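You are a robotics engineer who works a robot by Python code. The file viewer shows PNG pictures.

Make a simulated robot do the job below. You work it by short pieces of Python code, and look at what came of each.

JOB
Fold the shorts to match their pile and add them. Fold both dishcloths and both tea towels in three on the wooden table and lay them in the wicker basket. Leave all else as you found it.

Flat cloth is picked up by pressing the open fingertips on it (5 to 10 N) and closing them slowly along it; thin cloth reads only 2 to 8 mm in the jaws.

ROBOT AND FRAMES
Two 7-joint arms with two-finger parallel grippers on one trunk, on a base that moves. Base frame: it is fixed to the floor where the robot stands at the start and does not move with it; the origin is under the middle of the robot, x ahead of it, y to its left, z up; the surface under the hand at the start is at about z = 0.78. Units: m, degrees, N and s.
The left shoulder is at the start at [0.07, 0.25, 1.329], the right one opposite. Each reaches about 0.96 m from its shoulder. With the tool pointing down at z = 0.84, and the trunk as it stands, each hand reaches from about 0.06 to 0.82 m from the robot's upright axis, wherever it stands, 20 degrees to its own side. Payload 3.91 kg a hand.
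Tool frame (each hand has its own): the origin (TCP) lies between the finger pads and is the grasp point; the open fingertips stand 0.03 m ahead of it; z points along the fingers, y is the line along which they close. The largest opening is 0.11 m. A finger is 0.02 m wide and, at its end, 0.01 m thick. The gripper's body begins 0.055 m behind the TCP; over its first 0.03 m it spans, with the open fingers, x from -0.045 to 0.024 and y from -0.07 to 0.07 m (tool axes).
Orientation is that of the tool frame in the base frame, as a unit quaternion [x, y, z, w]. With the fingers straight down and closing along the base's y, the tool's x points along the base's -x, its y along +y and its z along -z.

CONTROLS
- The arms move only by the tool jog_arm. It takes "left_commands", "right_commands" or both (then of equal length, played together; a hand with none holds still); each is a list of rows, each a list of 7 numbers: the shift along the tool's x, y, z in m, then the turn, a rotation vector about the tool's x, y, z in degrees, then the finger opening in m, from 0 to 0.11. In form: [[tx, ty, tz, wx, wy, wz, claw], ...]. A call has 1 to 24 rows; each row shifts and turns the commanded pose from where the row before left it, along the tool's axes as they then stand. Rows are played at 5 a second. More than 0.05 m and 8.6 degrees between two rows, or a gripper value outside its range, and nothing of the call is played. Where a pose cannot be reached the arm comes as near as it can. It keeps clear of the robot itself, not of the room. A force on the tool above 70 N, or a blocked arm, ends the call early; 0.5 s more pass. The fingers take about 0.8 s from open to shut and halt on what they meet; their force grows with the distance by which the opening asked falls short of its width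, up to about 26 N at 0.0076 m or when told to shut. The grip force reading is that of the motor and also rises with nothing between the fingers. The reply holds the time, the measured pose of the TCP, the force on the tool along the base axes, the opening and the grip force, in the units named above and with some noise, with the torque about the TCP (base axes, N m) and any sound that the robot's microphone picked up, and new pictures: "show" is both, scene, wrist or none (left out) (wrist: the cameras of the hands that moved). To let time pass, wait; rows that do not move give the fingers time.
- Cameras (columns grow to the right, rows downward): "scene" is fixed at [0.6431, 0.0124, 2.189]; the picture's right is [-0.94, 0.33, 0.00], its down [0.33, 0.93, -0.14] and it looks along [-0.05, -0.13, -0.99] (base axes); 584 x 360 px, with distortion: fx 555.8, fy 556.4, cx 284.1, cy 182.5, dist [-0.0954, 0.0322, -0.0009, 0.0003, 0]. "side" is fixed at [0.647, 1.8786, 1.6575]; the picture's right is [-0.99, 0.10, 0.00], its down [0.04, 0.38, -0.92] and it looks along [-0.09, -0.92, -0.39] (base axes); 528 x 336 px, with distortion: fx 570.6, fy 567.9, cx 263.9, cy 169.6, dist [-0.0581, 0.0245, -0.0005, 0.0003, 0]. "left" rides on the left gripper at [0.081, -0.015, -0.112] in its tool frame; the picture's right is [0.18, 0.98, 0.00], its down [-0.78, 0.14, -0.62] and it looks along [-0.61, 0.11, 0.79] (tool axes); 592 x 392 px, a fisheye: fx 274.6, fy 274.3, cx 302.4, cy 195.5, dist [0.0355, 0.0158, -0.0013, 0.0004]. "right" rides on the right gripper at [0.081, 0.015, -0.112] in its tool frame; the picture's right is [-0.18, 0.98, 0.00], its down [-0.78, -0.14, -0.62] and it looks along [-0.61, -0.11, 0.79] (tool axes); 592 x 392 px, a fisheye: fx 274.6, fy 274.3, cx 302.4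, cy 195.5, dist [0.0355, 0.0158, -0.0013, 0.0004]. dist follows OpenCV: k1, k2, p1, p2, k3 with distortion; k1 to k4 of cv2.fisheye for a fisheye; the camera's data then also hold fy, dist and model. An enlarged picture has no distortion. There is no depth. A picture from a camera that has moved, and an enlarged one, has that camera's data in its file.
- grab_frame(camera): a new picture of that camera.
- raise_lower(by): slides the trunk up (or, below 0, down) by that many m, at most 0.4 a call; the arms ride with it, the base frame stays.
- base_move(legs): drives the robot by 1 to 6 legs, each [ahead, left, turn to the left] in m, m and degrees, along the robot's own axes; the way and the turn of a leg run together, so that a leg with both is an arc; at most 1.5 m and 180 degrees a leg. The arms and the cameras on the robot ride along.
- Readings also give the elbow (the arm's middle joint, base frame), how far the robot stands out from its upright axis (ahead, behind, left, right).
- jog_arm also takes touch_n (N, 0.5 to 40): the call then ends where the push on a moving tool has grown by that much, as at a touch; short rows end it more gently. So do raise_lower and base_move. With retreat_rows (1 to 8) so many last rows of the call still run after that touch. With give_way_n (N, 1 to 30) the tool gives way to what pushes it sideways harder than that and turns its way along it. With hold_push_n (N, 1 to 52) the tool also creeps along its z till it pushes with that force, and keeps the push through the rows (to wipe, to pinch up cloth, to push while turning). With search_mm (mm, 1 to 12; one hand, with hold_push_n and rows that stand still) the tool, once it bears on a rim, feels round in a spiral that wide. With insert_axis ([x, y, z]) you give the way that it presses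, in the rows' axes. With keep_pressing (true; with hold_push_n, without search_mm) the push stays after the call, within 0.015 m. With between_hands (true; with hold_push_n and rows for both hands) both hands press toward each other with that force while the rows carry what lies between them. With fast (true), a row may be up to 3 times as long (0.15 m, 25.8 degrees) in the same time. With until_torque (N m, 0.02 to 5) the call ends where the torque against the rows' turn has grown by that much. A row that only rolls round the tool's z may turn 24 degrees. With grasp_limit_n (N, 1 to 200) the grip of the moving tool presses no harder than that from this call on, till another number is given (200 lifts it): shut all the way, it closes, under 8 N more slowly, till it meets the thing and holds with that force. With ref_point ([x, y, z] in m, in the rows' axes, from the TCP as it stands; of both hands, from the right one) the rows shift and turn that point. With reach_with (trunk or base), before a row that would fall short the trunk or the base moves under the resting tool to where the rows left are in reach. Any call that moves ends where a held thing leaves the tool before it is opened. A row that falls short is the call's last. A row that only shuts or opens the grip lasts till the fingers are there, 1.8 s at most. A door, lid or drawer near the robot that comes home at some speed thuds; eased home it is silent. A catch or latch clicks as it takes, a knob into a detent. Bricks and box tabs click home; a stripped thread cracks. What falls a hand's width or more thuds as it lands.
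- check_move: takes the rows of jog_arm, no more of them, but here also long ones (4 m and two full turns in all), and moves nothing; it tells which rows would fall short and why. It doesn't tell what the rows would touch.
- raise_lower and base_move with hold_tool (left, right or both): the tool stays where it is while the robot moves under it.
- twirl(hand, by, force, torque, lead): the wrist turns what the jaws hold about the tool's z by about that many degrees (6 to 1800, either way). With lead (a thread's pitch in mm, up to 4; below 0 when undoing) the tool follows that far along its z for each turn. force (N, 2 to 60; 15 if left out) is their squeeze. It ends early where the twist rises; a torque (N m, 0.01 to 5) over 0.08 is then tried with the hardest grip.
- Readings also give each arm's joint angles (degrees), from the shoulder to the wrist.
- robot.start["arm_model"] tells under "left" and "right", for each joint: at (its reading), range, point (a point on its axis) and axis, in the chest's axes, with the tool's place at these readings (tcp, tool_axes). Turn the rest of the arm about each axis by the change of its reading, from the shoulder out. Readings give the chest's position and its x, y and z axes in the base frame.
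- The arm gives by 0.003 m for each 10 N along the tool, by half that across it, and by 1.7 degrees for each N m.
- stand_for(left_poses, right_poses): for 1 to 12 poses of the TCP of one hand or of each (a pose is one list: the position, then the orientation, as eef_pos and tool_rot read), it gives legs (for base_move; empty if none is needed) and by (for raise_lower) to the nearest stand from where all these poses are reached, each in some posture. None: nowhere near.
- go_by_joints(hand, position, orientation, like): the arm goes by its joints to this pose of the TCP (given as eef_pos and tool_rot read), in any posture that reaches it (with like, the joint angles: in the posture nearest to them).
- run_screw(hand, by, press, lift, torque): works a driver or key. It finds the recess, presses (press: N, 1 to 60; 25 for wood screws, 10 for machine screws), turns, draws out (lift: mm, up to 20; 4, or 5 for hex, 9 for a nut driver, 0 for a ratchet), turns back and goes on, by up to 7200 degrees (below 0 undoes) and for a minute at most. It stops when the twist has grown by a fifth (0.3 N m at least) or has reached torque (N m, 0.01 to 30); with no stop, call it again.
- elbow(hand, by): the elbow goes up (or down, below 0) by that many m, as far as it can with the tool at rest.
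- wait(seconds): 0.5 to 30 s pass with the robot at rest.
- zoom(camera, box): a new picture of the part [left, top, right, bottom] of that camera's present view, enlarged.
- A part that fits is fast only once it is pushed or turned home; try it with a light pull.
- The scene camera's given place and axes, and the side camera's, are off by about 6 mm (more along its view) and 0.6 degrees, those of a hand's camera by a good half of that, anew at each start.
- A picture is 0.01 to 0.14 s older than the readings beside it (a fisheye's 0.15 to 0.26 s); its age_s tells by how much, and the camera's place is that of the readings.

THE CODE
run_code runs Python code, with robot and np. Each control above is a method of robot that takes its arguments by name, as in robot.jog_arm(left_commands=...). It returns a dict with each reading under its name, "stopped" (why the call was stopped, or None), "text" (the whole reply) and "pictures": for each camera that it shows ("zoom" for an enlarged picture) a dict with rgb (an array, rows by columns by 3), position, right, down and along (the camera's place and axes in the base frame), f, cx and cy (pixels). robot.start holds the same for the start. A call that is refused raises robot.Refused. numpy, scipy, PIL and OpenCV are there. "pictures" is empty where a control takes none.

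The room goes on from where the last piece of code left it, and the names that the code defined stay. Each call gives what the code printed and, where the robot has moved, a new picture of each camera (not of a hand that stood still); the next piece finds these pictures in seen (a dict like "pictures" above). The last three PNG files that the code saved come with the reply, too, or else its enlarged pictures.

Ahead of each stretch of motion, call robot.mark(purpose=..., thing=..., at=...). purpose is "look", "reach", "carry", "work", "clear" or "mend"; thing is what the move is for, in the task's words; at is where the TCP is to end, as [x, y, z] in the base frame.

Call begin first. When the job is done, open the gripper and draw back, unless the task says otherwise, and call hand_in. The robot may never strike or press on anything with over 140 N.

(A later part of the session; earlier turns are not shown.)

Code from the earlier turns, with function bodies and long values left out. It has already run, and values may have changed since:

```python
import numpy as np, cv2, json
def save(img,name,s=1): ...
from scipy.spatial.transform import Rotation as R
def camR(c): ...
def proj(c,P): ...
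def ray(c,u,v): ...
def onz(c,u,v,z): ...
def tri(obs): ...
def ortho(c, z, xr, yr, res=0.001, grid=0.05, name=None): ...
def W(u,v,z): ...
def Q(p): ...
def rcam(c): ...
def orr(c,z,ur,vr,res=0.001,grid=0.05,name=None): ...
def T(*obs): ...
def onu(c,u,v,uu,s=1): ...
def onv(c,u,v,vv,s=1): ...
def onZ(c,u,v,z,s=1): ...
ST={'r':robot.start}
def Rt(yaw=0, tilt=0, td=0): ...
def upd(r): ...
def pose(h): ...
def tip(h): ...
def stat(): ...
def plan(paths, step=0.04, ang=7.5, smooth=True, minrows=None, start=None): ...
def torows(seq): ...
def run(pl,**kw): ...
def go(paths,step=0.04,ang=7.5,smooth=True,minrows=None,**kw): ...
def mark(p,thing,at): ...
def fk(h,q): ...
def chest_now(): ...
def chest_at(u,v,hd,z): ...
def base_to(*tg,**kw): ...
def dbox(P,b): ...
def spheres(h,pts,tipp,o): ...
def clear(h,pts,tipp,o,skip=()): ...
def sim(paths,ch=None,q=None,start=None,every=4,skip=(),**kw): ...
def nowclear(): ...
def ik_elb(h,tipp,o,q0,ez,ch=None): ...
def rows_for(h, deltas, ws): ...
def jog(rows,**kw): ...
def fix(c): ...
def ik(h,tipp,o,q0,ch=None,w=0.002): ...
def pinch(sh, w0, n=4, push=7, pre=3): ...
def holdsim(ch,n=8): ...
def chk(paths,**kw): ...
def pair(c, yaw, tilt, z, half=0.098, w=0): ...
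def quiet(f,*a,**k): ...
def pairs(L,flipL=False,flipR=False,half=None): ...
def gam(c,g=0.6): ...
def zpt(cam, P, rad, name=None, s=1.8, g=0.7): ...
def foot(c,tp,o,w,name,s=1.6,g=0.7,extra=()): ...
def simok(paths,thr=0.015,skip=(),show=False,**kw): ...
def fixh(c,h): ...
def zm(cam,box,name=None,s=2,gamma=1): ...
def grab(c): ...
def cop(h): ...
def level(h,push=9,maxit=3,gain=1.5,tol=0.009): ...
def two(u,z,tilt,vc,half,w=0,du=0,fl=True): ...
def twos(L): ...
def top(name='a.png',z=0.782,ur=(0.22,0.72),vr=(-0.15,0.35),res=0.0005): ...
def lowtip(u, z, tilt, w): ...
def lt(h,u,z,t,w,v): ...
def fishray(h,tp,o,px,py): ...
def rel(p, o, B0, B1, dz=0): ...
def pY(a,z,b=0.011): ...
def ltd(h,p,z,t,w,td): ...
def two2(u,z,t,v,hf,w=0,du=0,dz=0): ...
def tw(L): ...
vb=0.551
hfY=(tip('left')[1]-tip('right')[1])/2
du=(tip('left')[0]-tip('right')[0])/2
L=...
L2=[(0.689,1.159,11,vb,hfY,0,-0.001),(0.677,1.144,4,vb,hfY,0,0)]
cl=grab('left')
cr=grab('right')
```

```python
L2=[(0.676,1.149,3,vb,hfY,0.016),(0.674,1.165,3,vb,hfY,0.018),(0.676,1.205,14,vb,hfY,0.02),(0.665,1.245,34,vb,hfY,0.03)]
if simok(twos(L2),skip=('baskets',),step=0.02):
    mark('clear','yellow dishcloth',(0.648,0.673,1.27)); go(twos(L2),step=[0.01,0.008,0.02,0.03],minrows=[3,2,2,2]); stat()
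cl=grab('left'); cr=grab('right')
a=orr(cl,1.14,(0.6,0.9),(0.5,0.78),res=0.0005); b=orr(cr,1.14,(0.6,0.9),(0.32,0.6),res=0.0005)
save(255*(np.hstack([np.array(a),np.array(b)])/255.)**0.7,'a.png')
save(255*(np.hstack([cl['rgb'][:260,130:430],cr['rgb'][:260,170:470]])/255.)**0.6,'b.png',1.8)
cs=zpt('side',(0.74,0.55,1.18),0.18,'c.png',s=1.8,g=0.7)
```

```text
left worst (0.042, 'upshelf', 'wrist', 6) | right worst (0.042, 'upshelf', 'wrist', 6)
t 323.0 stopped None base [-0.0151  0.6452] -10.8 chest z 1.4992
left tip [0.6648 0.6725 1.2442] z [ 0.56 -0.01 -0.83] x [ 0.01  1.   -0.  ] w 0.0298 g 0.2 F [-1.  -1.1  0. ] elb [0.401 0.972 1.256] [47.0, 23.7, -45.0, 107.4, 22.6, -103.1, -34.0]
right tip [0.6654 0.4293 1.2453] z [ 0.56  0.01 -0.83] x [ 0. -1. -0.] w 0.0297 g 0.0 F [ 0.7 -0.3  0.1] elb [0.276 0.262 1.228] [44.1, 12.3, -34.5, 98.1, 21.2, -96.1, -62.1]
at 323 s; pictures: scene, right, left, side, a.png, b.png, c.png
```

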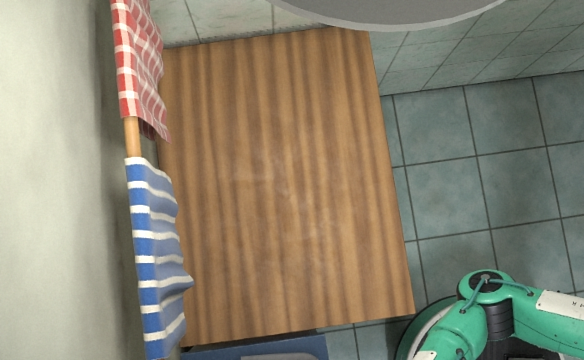

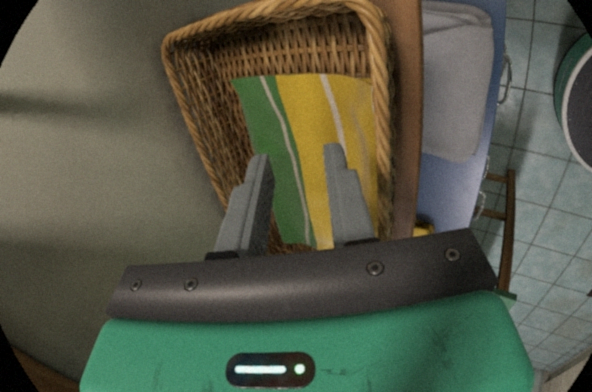

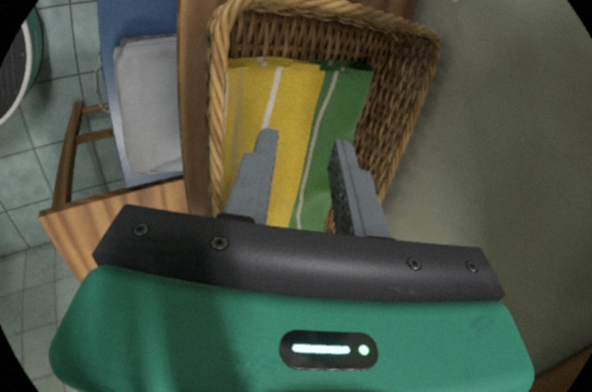

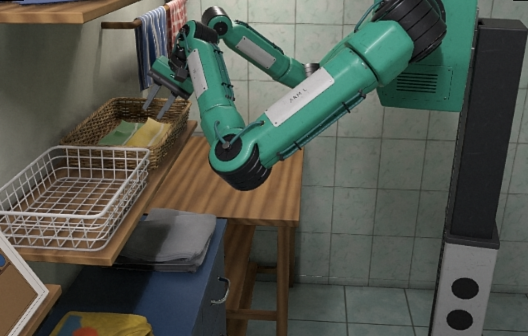

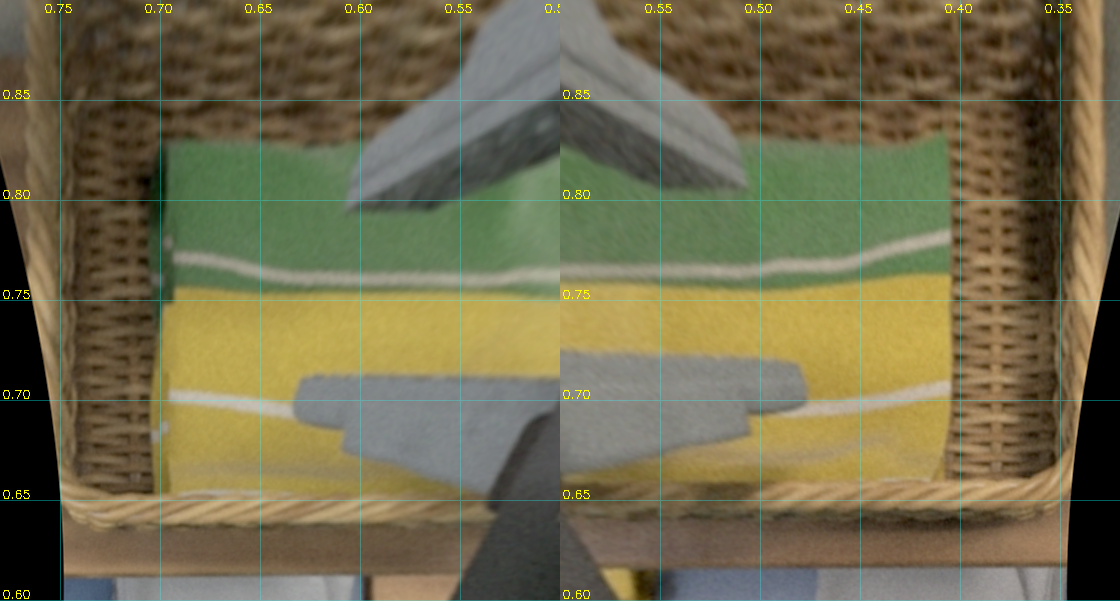

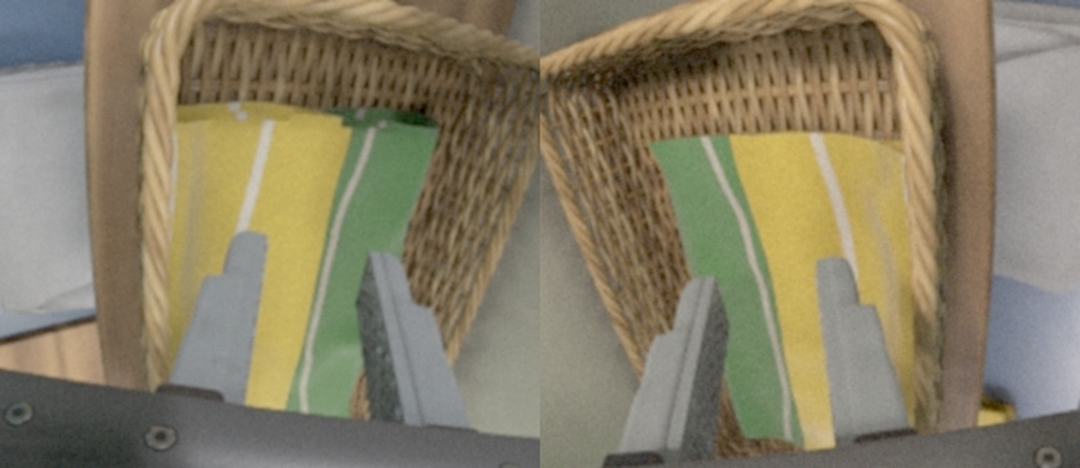

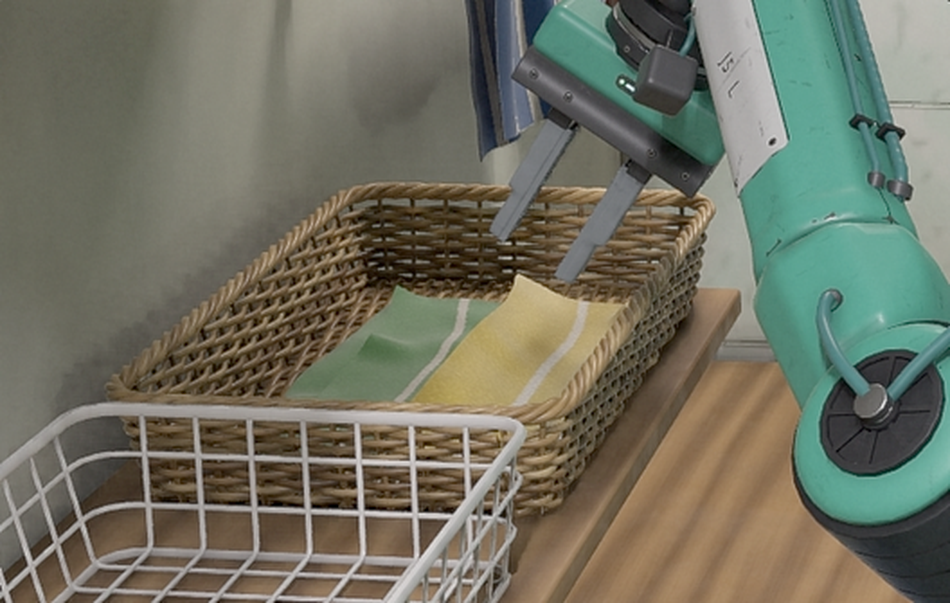

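```python
c=zpt('scene',(0.80,0.1,1.25),0.2,'a.png',s=1.8,g=0.8)
def Rl(h,tilt,lean=0):
    # tilt toward +u, then lean the fingers toward +v by lean (about the closing axis)
    o=Rt(-90 if h=='left' else 90,tilt); s=1 if h=='left' else -1
    return o*R.from_euler('y',s*lean,degrees=True)
print(Rl('left',140,15).apply([0,0,1]),Rl('right',140,-10).apply([0,0,1]))
P={'left':[((0.58,0.67,1.28),Rt(-90,62),0.03),((0.52,0.665,1.25),Rt(-90,100),0.03)],'right':[((0.58,0.42,1.28),Rt(90,62),0.03),((0.52,0.415,1.25),Rt(90,100),0.03)]}
q=sim(P,every=5)
Bn=(-0.0151,0.6452,-10.8); B1=(-0.03,0.19,-10); cz=1.32
ch=chest_at(*B1,cz); st={h:(*rel(P[h][-1][0],P[h][-1][1],Bn,B1,cz-1.499),0.03) for h in P}; print({h:np.round(st[h][0],2) for h in st})
G={'left':[((0.74,0.215,1.12),Rl('left',135,15),0.03),((0.80,0.228,1.17),Rl('left',140,15),0.03),((0.80,0.228,1.215),Rl('left',140,15),0.03)],
   'right':[((0.74,-0.028,1.12),Rl('right',135,0),0.03),((0.80,-0.028,1.17),Rl('right',140,0),0.03),((0.80,-0.028,1.21),Rl('right',140,0),0.03)]}
q2=sim(G,ch=ch,q=q,start=st,every=3,skip=('towels',))
```

```text
[0.6209 0.2588 0.7399] [ 0.633  -0.1736  0.7544]
l 0 [0.66 0.67 1.24] e0.000 elb [0.4  0.97 1.26] [  47   24  -45  107   23 -102  -34] (0.063, 'upshelf', 'wrist')
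l 5 [0.57 0.67 1.28] e0.000 elb [0.36 1.02 1.23] [  39   30  -63  130  -18 -100  -21] (0.165, 'baskets', 'body')
l 10 [0.52 0.67 1.25] e0.000 elb [0.32 1.04 1.2 ] [ 32  32 -82 122 -64 -94  -4] (0.171, 'baskets', 'body')
left worst (0.063, 'upshelf', 'wrist', 0)
r 0 [0.67 0.43 1.25] e0.000 elb [0.28 0.26 1.23] [ 44  12 -35  97  21 -95 -62] (0.061, 'upshelf', 'wrist')
r 5 [0.57 0.42 1.28] e0.000 elb [0.13 0.21 1.16] [ 22  24 -36 127  -4 -71 -53] (0.165, 'baskets', 'body')
r 10 [0.52 0.41 1.25] e0.000 elb [-0.04  0.31  1.11] [ -7  13 -23 121 -54 -19 -31] (0.171, 'baskets', 'body')
right worst (0.061, 'upshelf', 'wrist', 0)
{'left': array([0.5 , 0.22, 1.07]), 'right': array([ 0.51, -0.03,  1.07])}
l 0 [0.5  0.22 1.07] e0.000 elb [0.3  0.58 1.03] [ 32  32 -82 122 -64 -94  -4] (0.198, 'table', 'wrist')
l 3 [0.61 0.22 1.08] e0.000 elb [0.34 0.55 1.04] [ 39  28 -79 101 -71 -91  10] (0.141, 'shelf', 'body')
l 6 [0.71 0.22 1.11] e0.000 elb [0.38 0.49 1.06] [ 46  19 -77  76 -78 -92  25] (0.102, 'shelf', 'cam')
l 9 [0.8  0.23 1.17] e0.000 elb [0.42 0.44 1.11] [ 56  13 -75  54 -81 -89  39] (0.035, 'shelf', 'fore')
l 11 [0.8  0.23 1.22] e0.000 elb [0.43 0.45 1.12] [ 58  16 -74  61 -79 -87  34] (0.016, 'shelf', 'fore')
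left worst (0.016, 'shelf', 'fore', 11)
r 0 [ 0.51 -0.03  1.07] e0.000 elb [-0.05 -0.14  0.93] [ -8  13 -23 122 -54 -19 -31] (0.195, 'table', 'fore')
r 3 [ 0.61 -0.03  1.08] e0.000 elb [0.05 0.04 0.94] [  2 -17   0  99 -56  19 -47] (0.141, 'table', 'fore')
r 6 [ 0.71 -0.03  1.11] e0.000 elb [0.18 0.05 0.98] [ 22 -22  12  72 -41  42 -69] (0.131, 'table', 'wrist')
r 9 [ 0.8  -0.03  1.17] e0.000 elb [0.29 0.01 1.06] [ 44 -19  17  42 -30  56 -82] (0.107, 'wall', 'body')
r 11 [ 0.8  -0.03  1.21] e0.000 elb [0.29 0.01 1.06] [ 43 -19  13  49 -29  50 -81] (0.107, 'wall', 'body')
right worst (0.107, 'wall', 'body', 9)
at 323 s; pictures: a.png
```

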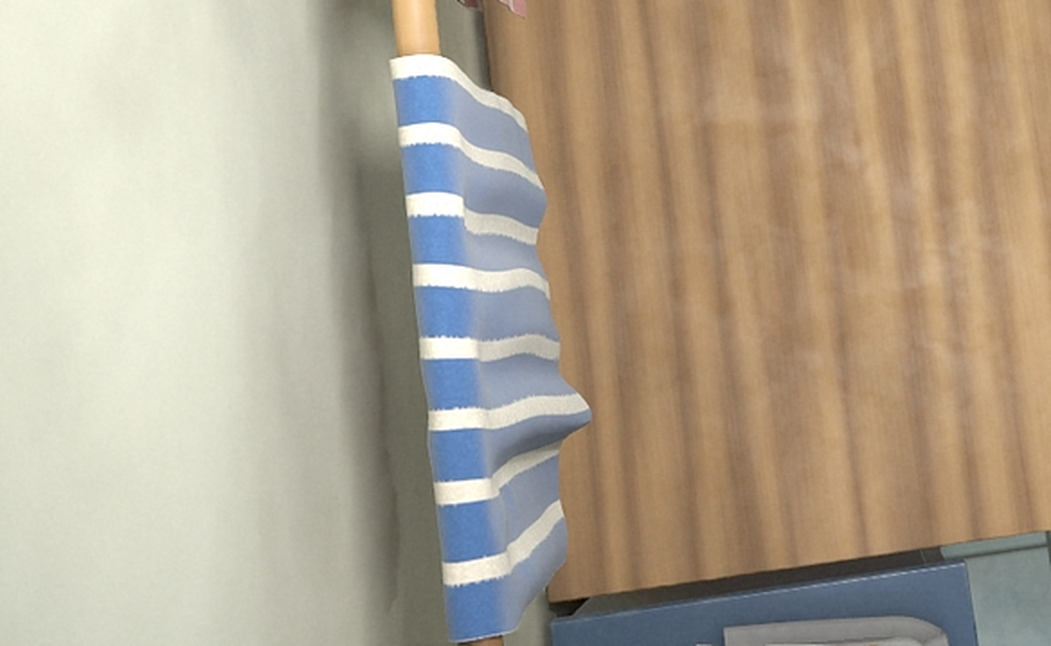

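```python
P={'left':[((0.58,0.66,1.28),Rl('left',62,4),0.03),((0.52,0.66,1.25),Rl('left',100,12),0.03)],'right':[((0.58,0.41,1.28),Rl('right',62,4),0.03),((0.52,0.40,1.25),Rl('right',100,12),0.03)]}
q=sim(P,every=50)
G={'left':[((0.74,0.21,1.12),Rl('left',135,15),0.03),((0.80,0.228,1.17),Rl('left',140,15),0.03),((0.80,0.228,1.215),Rl('left',140,15),0.03)],
   'right':[((0.74,-0.04,1.12),Rl('right',135,12),0.03),((0.80,-0.028,1.17),Rl('right',140,12),0.03),((0.80,-0.028,1.21),Rl('right',140,12),0.03)]}
for B1,cz in [((-0.04,0.13,-5),1.32),((-0.04,0.13,-5),1.22),((-0.06,0.16,-8),1.22)]:
    ch=chest_at(*B1,cz); st={h:(*rel(P[h][-1][0],P[h][-1][1],Bn,B1,cz-1.499),0.03) for h in P}; print(B1,cz,{h:np.round(st[h][0],2) for h in st})
    q2=sim(G,ch=ch,q=q,start=st,every=4,skip=('towels',))
```

```text
l 0 [0.66 0.67 1.24] e0.000 elb [0.4  0.97 1.26] [  47   24  -45  107   23 -102  -34] (0.063, 'upshelf', 'wrist')
l 10 [0.52 0.66 1.25] e0.000 elb [0.33 0.98 1.19] [  33   24  -81  116  -66 -105   -7] (0.161, 'baskets', 'body')
left worst (0.063, 'upshelf', 'wrist', 0)
r 0 [0.67 0.43 1.25] e0.000 elb [0.28 0.26 1.23] [ 44  12 -35  97  21 -95 -62] (0.061, 'upshelf', 'wrist')
r 10 [0.52 0.4  1.25] e0.000 elb [-0.04  0.25  1.12] [ -6  21 -19 121 -18  -9 -57] (0.166, 'baskets', 'body')
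right worst (0.061, 'upshelf', 'wrist', 0)
(-0.04, 0.13, -5) 1.32 {'left': array([0.49, 0.2 , 1.07]), 'right': array([ 0.52, -0.06,  1.07])}
l 0 [0.49 0.2  1.07] e0.000 elb [0.26 0.5  1.  ] [  31   24  -80  117  -67 -105   -8] (0.189, 'table', 'fore')
l 4 [0.65 0.2  1.09] e0.000 elb [0.32 0.48 1.04] [ 42  21 -75  88 -73 -91  16] (0.139, 'shelf', 'body')
l 8 [0.77 0.22 1.13] e0.000 elb [0.38 0.42 1.09] [ 53  13 -76  58 -81 -88  40] (0.087, 'shelf', 'fore')
l 12 [0.8  0.23 1.22] e0.000 elb [0.4  0.42 1.12] [ 59  14 -74  58 -80 -84  39] (0.03, 'shelf', 'fore')
left worst (0.03, 'shelf', 'fore', 12)
r 0 [ 0.52 -0.06  1.07] e0.000 elb [-0.02 -0.26  0.95] [ -6  21 -19 121 -18  -8 -57] (0.137, 'swall', 'elbow')
r 4 [ 0.66 -0.05  1.09] e0.000 elb [ 0.11 -0.14  0.93] [ 11   2 -11  90 -22  21 -67] (0.127, 'table', 'fore')
r 8 [ 0.77 -0.04  1.13] e0.000 elb [ 0.25 -0.09  1.  ] [ 33  -7  -3  56 -19  48 -81] (0.141, 'table', 'wrist')
r 12 [ 0.8  -0.03  1.21] e0.000 elb [ 0.29 -0.09  1.04] [ 41  -8  -4  53 -18  46 -82] (0.103, 'wall', 'body')
right worst (0.103, 'wall', 'body', 10)
(-0.04, 0.13, -5) 1.22 {'left': array([0.49, 0.2 , 0.97]), 'right': array([ 0.52, -0.06,  0.97])}
l 0 [0.49 0.2  0.97] e0.000 elb [0.26 0.5  0.9 ] [  31   24  -80  117  -67 -105   -8] (0.091, 'table', 'fore')
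l 4 [0.63 0.2  1.05] e0.000 elb [0.33 0.49 0.95] [ 43  23 -73 100 -69 -91   5] (0.114, 'table', 'wrist')
l 8 [0.74 0.21 1.12] e0.000 elb [0.38 0.46 1.  ] [ 54  19 -72  77 -77 -84  25] (0.103, 'shelf', 'cam')
l 12 [0.8  0.23 1.19] e0.000 elb [0.41 0.44 1.05] [ 62  17 -70  66 -78 -79  31] (0.043, 'shelf', 'cam')
l 13 [0.8  0.23 1.22] e0.000 elb [0.41 0.44 1.06] [ 64  18 -70  68 -76 -78  29] (0.03, 'shelf', 'cam')
left worst (0.03, 'shelf', 'cam', 13)
r 0 [ 0.52 -0.06  0.97] e0.000 elb [-0.02 -0.26  0.85] [ -6  21 -19 121 -18  -8 -57] (0.097, 'table', 'fore')
r 4 [ 0.64 -0.05  1.05] e0.000 elb [ 0.11 -0.18  0.84] [ 11   7 -15 102 -22   7 -62] (0.065, 'table', 'fore')
r 8 [ 0.74 -0.04  1.12] e0.000 elb [ 0.23 -0.1   0.88] [ 29  -6  -6  76 -23  30 -73] (0.067, 'table', 'elbow')
r 12 [ 0.8  -0.03  1.19] e0.000 elb [ 0.3  -0.09  0.94] [ 43  -8  -4  62 -21  35 -78] (0.099, 'table', 'elbow')
r 13 [ 0.8  -0.03  1.21] e0.000 elb [ 0.3  -0.1   0.95] [ 44  -8  -5  64 -21  33 -77] (0.103, 'table', 'elbow')
right worst (0.059, 'table', 'fore', 6)
(-0.06, 0.16, -8) 1.22 {'left': array([0.47, 0.2 , 0.97]), 'right': array([ 0.49, -0.06,  0.97])}
l 0 [0.47 0.2  0.97] e0.000 elb [0.26 0.51 0.9 ] [  31   24  -80  117  -67 -105   -8] (0.095, 'table', 'fore')
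l 4 [0.63 0.2  1.05] e0.000 elb [0.33 0.5  0.95] [ 43  23 -72  98 -69 -91   5] (0.114, 'table', 'wrist')
l 8 [0.74 0.21 1.12] e0.000 elb [0.38 0.46 1.01] [ 55  18 -71  72 -77 -85  25] (0.103, 'shelf', 'cam')
l 12 [0.8  0.23 1.19] e0.000 elb [0.41 0.44 1.05] [ 63  16 -70  61 -77 -80  32] (0.043, 'shelf', 'cam')
l 13 [0.8  0.23 1.22] e0.000 elb [0.41 0.44 1.06] [ 65  17 -69  63 -76 -78  30] (0.03, 'shelf', 'cam')
left worst (0.03, 'shelf', 'cam', 13)
r 0 [ 0.49 -0.06  0.97] e0.000 elb [-0.06 -0.23  0.85] [ -6  21 -19 121 -18  -8 -57] (0.097, 'table', 'body')
r 4 [ 0.63 -0.05  1.05] e0.000 elb [ 0.09 -0.16  0.84] [ 14   7 -16  98 -22   8 -61] (0.071, 'table', 'fore')
r 8 [ 0.74 -0.04  1.12] e0.000 elb [ 0.22 -0.09  0.9 ] [ 34  -5  -7  68 -21  34 -73] (0.085, 'table', 'fore')
r 12 [ 0.8  -0.03  1.19] e0.000 elb [ 0.29 -0.08  0.98] [ 49  -8  -5  51 -19  40 -78] (0.103, 'wall', 'body')
r 13 [ 0.8  -0.03  1.21] e0.000 elb [ 0.3  -0.08  0.98] [ 49  -8  -6  54 -19  38 -77] (0.103, 'wall', 'body')
right worst (0.067, 'table', 'fore', 5)
at 323 s; pictures: none, as the robot has not moved
```

```python
if simok(P,thr=0.04):
    mark('reach','blue striped tea towel',(0.78,0.225,1.19)); go(P); stat()
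    r=ST['r']; B1=(-0.04,0.14,-6)
    for h in ('left','right'): print(h,np.round(rel(Q(np.array(r[h+'_elbow'])),Rt(),Bn,B1,-0.21)[0],2))
```

```text
left worst (0.063, 'upshelf', 'wrist', 0) | right worst (0.061, 'upshelf', 'wrist', 0)
t 326.2 stopped None base [-0.0151  0.6452] -10.8 chest z 1.4994
left tip [0.5206 0.66   1.2502] z [0.96 0.21 0.17] x [-0.21  0.98 -0.03] w 0.0298 g 0.1 F [-1.5 -1.2 -0.3] elb [0.284 0.98  1.16 ] [24.9, 22.3, -72.4, 116.3, -70.8, -98.2, -11.1]
right tip [0.5199 0.3999 1.249 ] z [0.96 0.2  0.17] x [ 0.2  -0.98  0.04] w 0.0297 g 0.1 F [1.5 0.3 0.9] elb [-0.039  0.252  1.125] [-6.3, 21.5, -19.3, 121.1, -22.1, -8.8, -52.8]
left [0.23 0.5  0.95]
right [-0.03 -0.25  0.91]
at 326 s; pictures: scene, right, left, side
```

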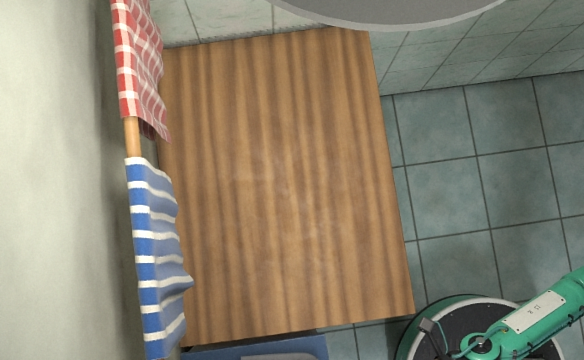

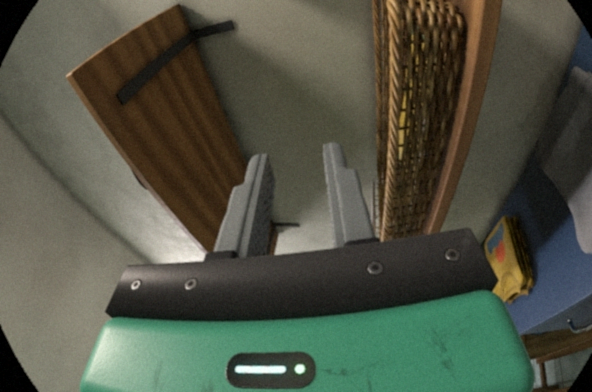

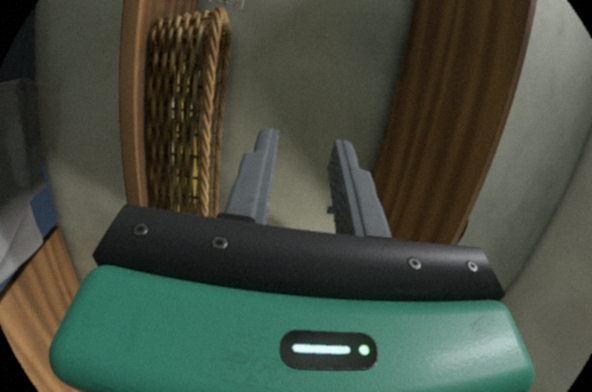

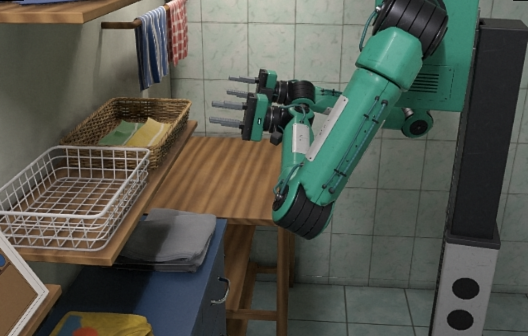

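```python
base_to((-0.04,0.14,-6)); r=upd(robot.raise_lower(by=-0.21)); stat()
cs=zpt('side',(0.81,0.2,1.22),0.10,'c.png',s=1.8,g=0.7)
G={'left':[((0.74,0.212,1.125),Rl('left',135,15),0.03)],'right':[((0.74,-0.04,1.125),Rl('right',135,12),0.03)]}
if simok(G,thr=0.04,show=True): go(G); stat()
cl=grab('left'); cr=grab('right')
save(255*(cl['rgb']/255.)**0.7,'a.png',1.8); save(255*(cr['rgb']/255.)**0.7,'b.png',1.8)
```

```text
[[0.04916804311331194, -0.5035308892539547, 4.799999999999997]] None
t 332.8 stopped None base [-0.0385  0.1434] -5.8 chest z 1.2899
left tip [0.4946 0.1971 1.0414] z [0.94 0.28 0.17] x [-0.28  0.96 -0.03] w 0.0298 g 0.1 F [-1.1 -1.2  0. ] elb [0.235 0.498 0.95 ] [24.9, 22.2, -72.3, 116.4, -70.7, -98.2, -11.3]
right tip [ 0.514  -0.0626  1.04  ] z [0.95 0.28 0.17] x [ 0.27 -0.96  0.04] w 0.0297 g 0.1 F [1.3 0.3 0.8] elb [-0.032 -0.253  0.916] [-6.2, 21.6, -19.3, 121.0, -22.1, -8.8, -52.6]
l 0 [0.49 0.2  1.04] e0.000 elb [0.23 0.5  0.95] [ 25  22 -72 116 -71 -98 -11] (0.151, 'table', 'fore')
l 3 [0.6  0.2  1.08] e0.000 elb [0.29 0.49 0.98] [ 34  22 -69 101 -74 -89   3] (0.152, 'table', 'wrist')
l 6 [0.7  0.21 1.11] e0.000 elb [0.34 0.46 1.02] [ 45  18 -68  78 -82 -84  23] (0.105, 'shelf', 'cam')
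l 7 [0.74 0.21 1.12] e0.000 elb [0.36 0.44 1.04] [ 49  16 -69  68 -84 -84  31] (0.098, 'shelf', 'cam')
left worst (0.098, 'shelf', 'cam', 7)
r 0 [ 0.51 -0.06  1.04] e0.000 elb [-0.03 -0.25  0.92] [ -6  22 -19 120 -22  -9 -52] (0.146, 'swall', 'elbow')
r 3 [ 0.61 -0.05  1.08] e0.000 elb [ 0.06 -0.17  0.9 ] [  7   7 -14 102 -26   9 -59] (0.122, 'table', 'fore')
r 6 [ 0.71 -0.04  1.11] e0.000 elb [ 0.18 -0.1   0.93] [ 22  -5  -6  77 -26  32 -70] (0.113, 'table', 'fore')
r 7 [ 0.74 -0.04  1.12] e0.000 elb [ 0.22 -0.08  0.95] [ 29  -7  -3  66 -24  41 -75] (0.127, 'table', 'fore')
right worst (0.11, 'table', 'fore', 5)

t 335.3 stopped None base [-0.0384  0.1434] -5.8 chest z 1.2894
left tip [0.7406 0.2122 1.1236] z [0.68 0.26 0.68] x [-0.18  0.97 -0.18] w 0.0298 g 0.1 F [-0.8 -0.7 -0.2] elb [0.361 0.444 1.037] [48.4, 16.1, -68.7, 69.6, -84.6, -84.5, 30.0]
right tip [ 0.7414 -0.0399  1.1232] z [0.69 0.21 0.69] x [ 0.15 -0.98  0.15] w 0.0297 g 0.0 F [0.7 0.4 0.9] elb [ 0.216 -0.078  0.952] [28.5, -8.5, -1.2, 67.6, -27.3, 41.1, -73.2]
at 335 s; pictures: scene, right, left, side, c.png, a.png, b.png
```

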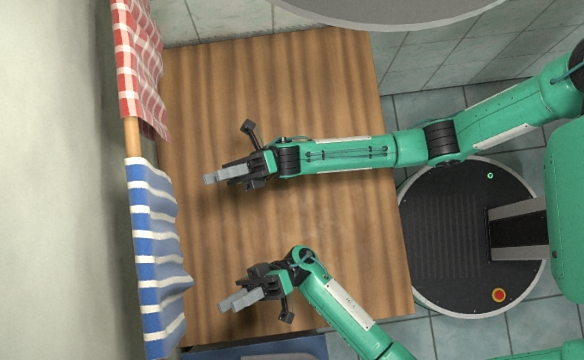

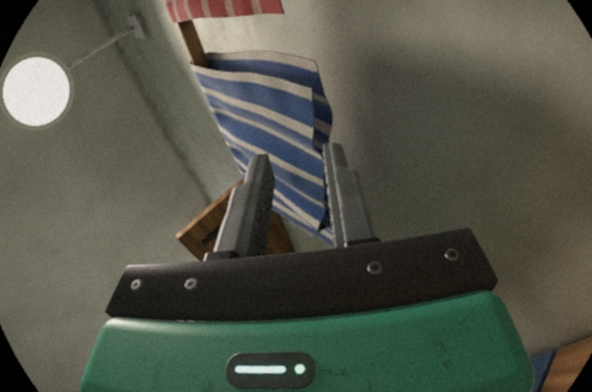

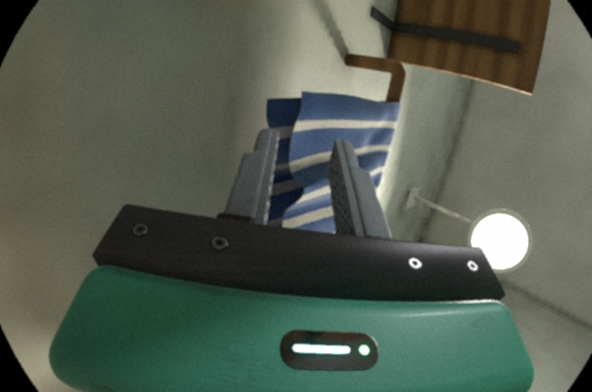

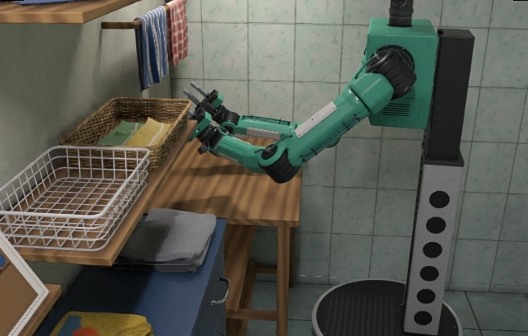

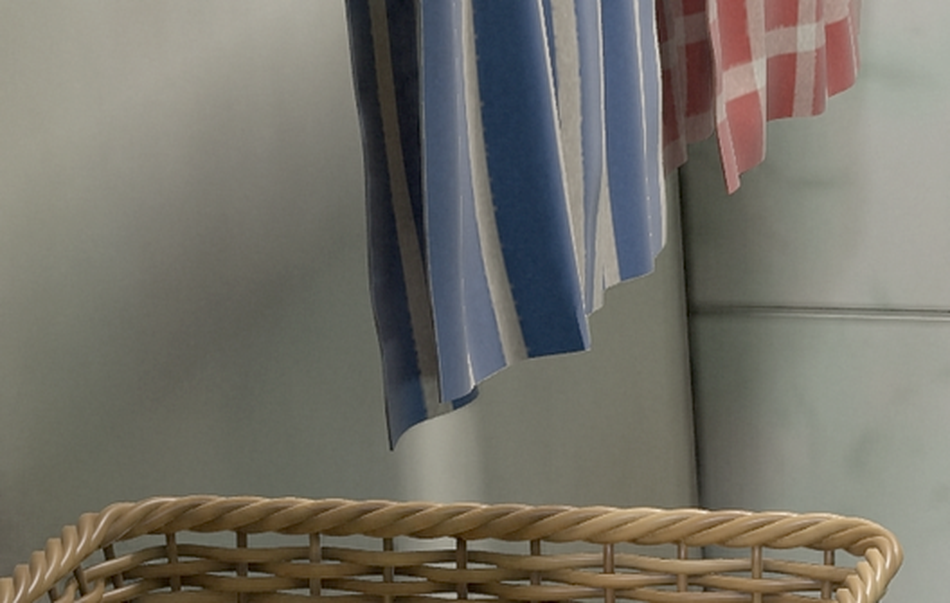

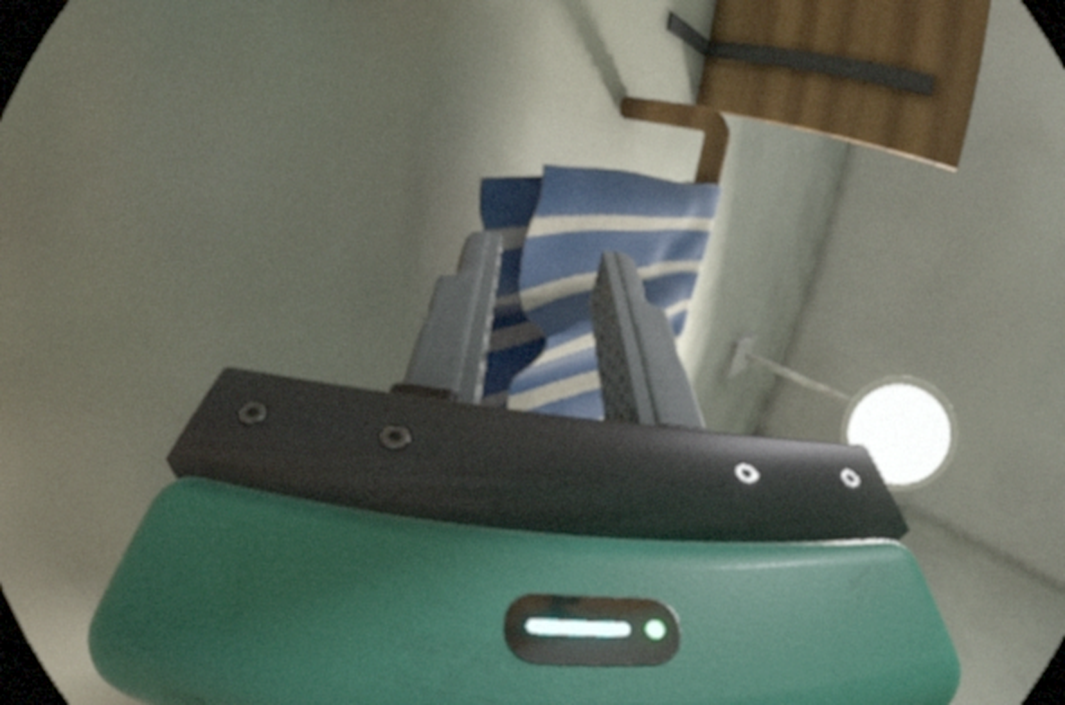

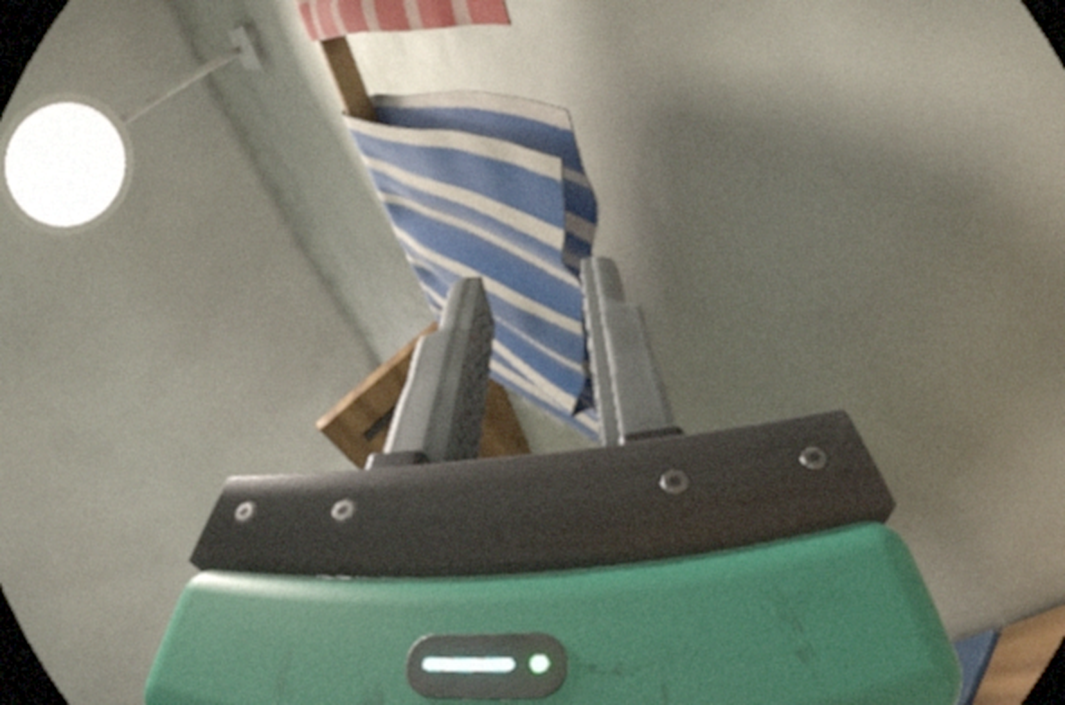

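```python
print('LF',T((cl,545,166,1.8),(cs,441,402,1.8)),'LB',T((cl,481,179,1.8),(cs,391,451,1.8)))
print('RF',T((cr,560,157,1.8),(cs,665,245,1.8)),T((cr,560,157,1.8),(c,526,131,1.8)))
zl=zm('left',(230,60,380,210),'a.png',1.6,0.6); zr=zm('right',(250,30,400,180),'b.png',1.6,0.6)
cs2=zpt('side',(0.78,0.1,1.17),0.11,'c.png',s=1.8,g=0.7)
rc=rcam(cs2)
for h in ('left','right'):
    o=pose(h)[1]; print(h,[np.round(proj(rc,[tip(h)+o.apply([sx*0.01,sy*0.015,0])])[0]*1.8) for sy in (1,-1) for sx in (1,-1)])
```

```text
LF (array([0.8146, 0.2425, 1.1979]), array([0.0009, 0.0009])) LB (array([0.8373, 0.23  , 1.1769]), array([0.002, 0.002]))
RF (array([ 0.8147, -0.0398,  1.1825]), array([0.0023, 0.0023])) (array([ 0.8074, -0.0387,  1.1731]), array([0.0057, 0.0057]))
left [array([548., 504.]), array([550., 478.]), array([491., 562.]), array([494., 536.])]
right [array([652., 351.]), array([649., 371.]), array([703., 299.]), array([700., 319.])]
at 335 s; pictures: a.png, b.png, c.png
```

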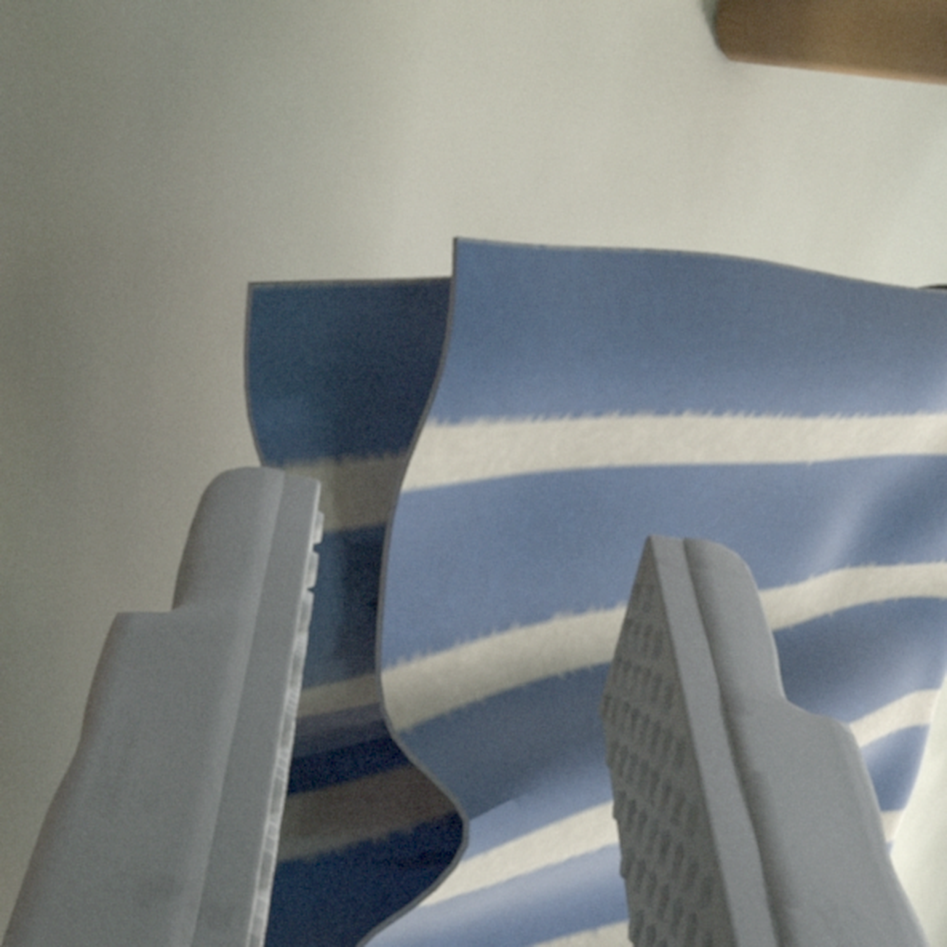

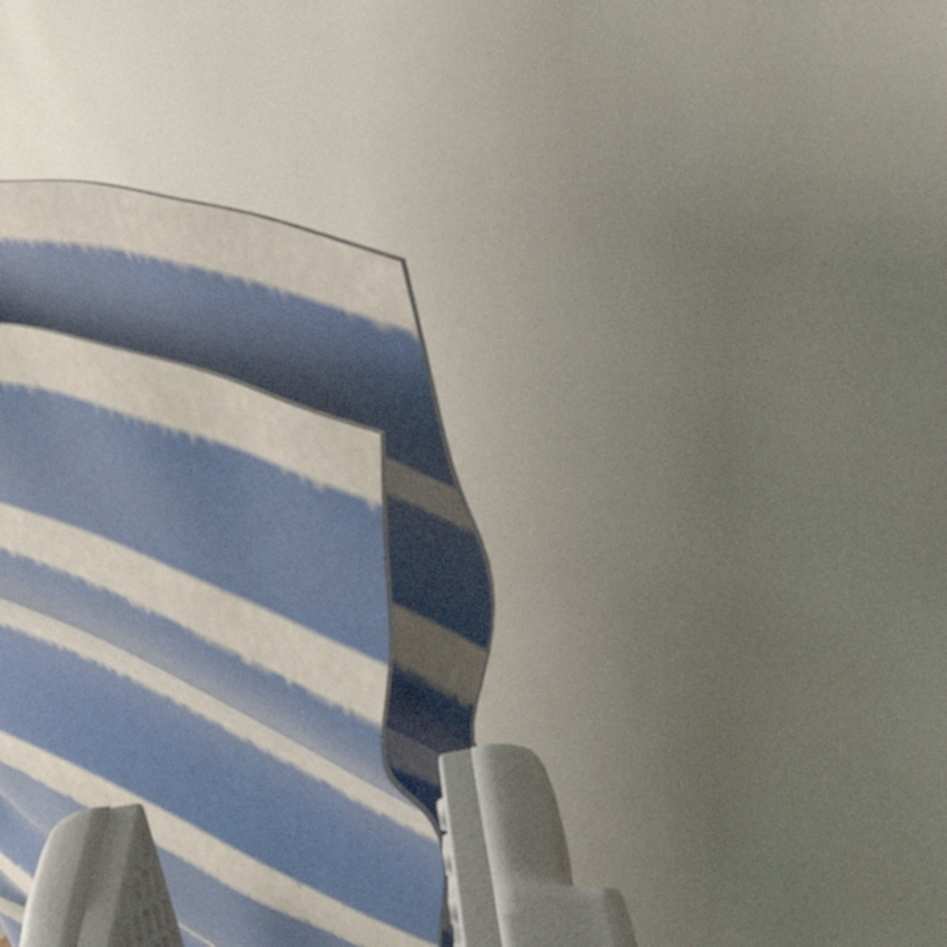

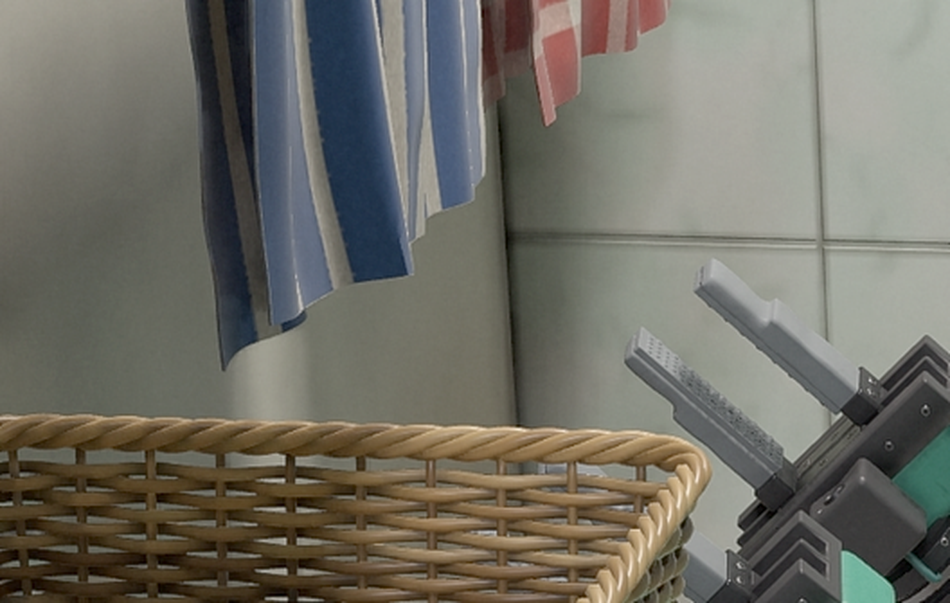

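```python
print('LF',T((zl,457,238,1.6),(cs,451,429,1.8)),'RF',T((zr,383,433,1.6),(cs,675,272,1.8)))
G={'left':[((0.792,0.224,1.16),Rl('left',142,15),0.03)],'right':[((0.792,-0.03,1.145),Rl('right',142,8),0.03)]}
if simok(G,thr=0.025,skip=('towels',),step=0.025): go(G,step=0.025); stat()
zl2=zm('left',(230,60,380,210),'a.png',1.6,0.6); zr2=zm('right',(230,60,380,210),'b.png',1.6,0.6)
cs2=zpt('side',(0.80,0.1,1.19),0.09,'c.png',s=1.8,g=0.7)
```

```text
LF (array([0.8103, 0.2439, 1.1906]), array([0.0007, 0.0007])) RF (array([ 0.8107, -0.0421,  1.174 ]), array([0.0001, 0.0001]))
left worst (0.065, 'shelf', 'fore', 3) | right worst (0.109, 'wall', 'body', 3)
t 336.4 stopped None base [-0.0385  0.1434] -5.8 chest z 1.2894
left tip [0.7924 0.2235 1.1602] z [0.59 0.26 0.76] x [-0.16  0.97 -0.21] w 0.0298 g 0.0 F [-0.5 -0.4 -0.2] elb [0.39  0.413 1.069] [54.9, 12.0, -68.1, 54.9, -88.1, -84.2, 40.9]
right tip [ 0.7927 -0.0299  1.1446] z [0.61 0.13 0.78] x [ 0.08 -0.99  0.11] w 0.0297 g 0.1 F [0.7 0.4 0.8] elb [ 0.285 -0.057  1.01 ] [41.4, -12.9, 5.5, 46.4, -23.5, 55.3, -83.5]
at 336 s; pictures: scene, right, left, side, a.png, b.png, c.png
```

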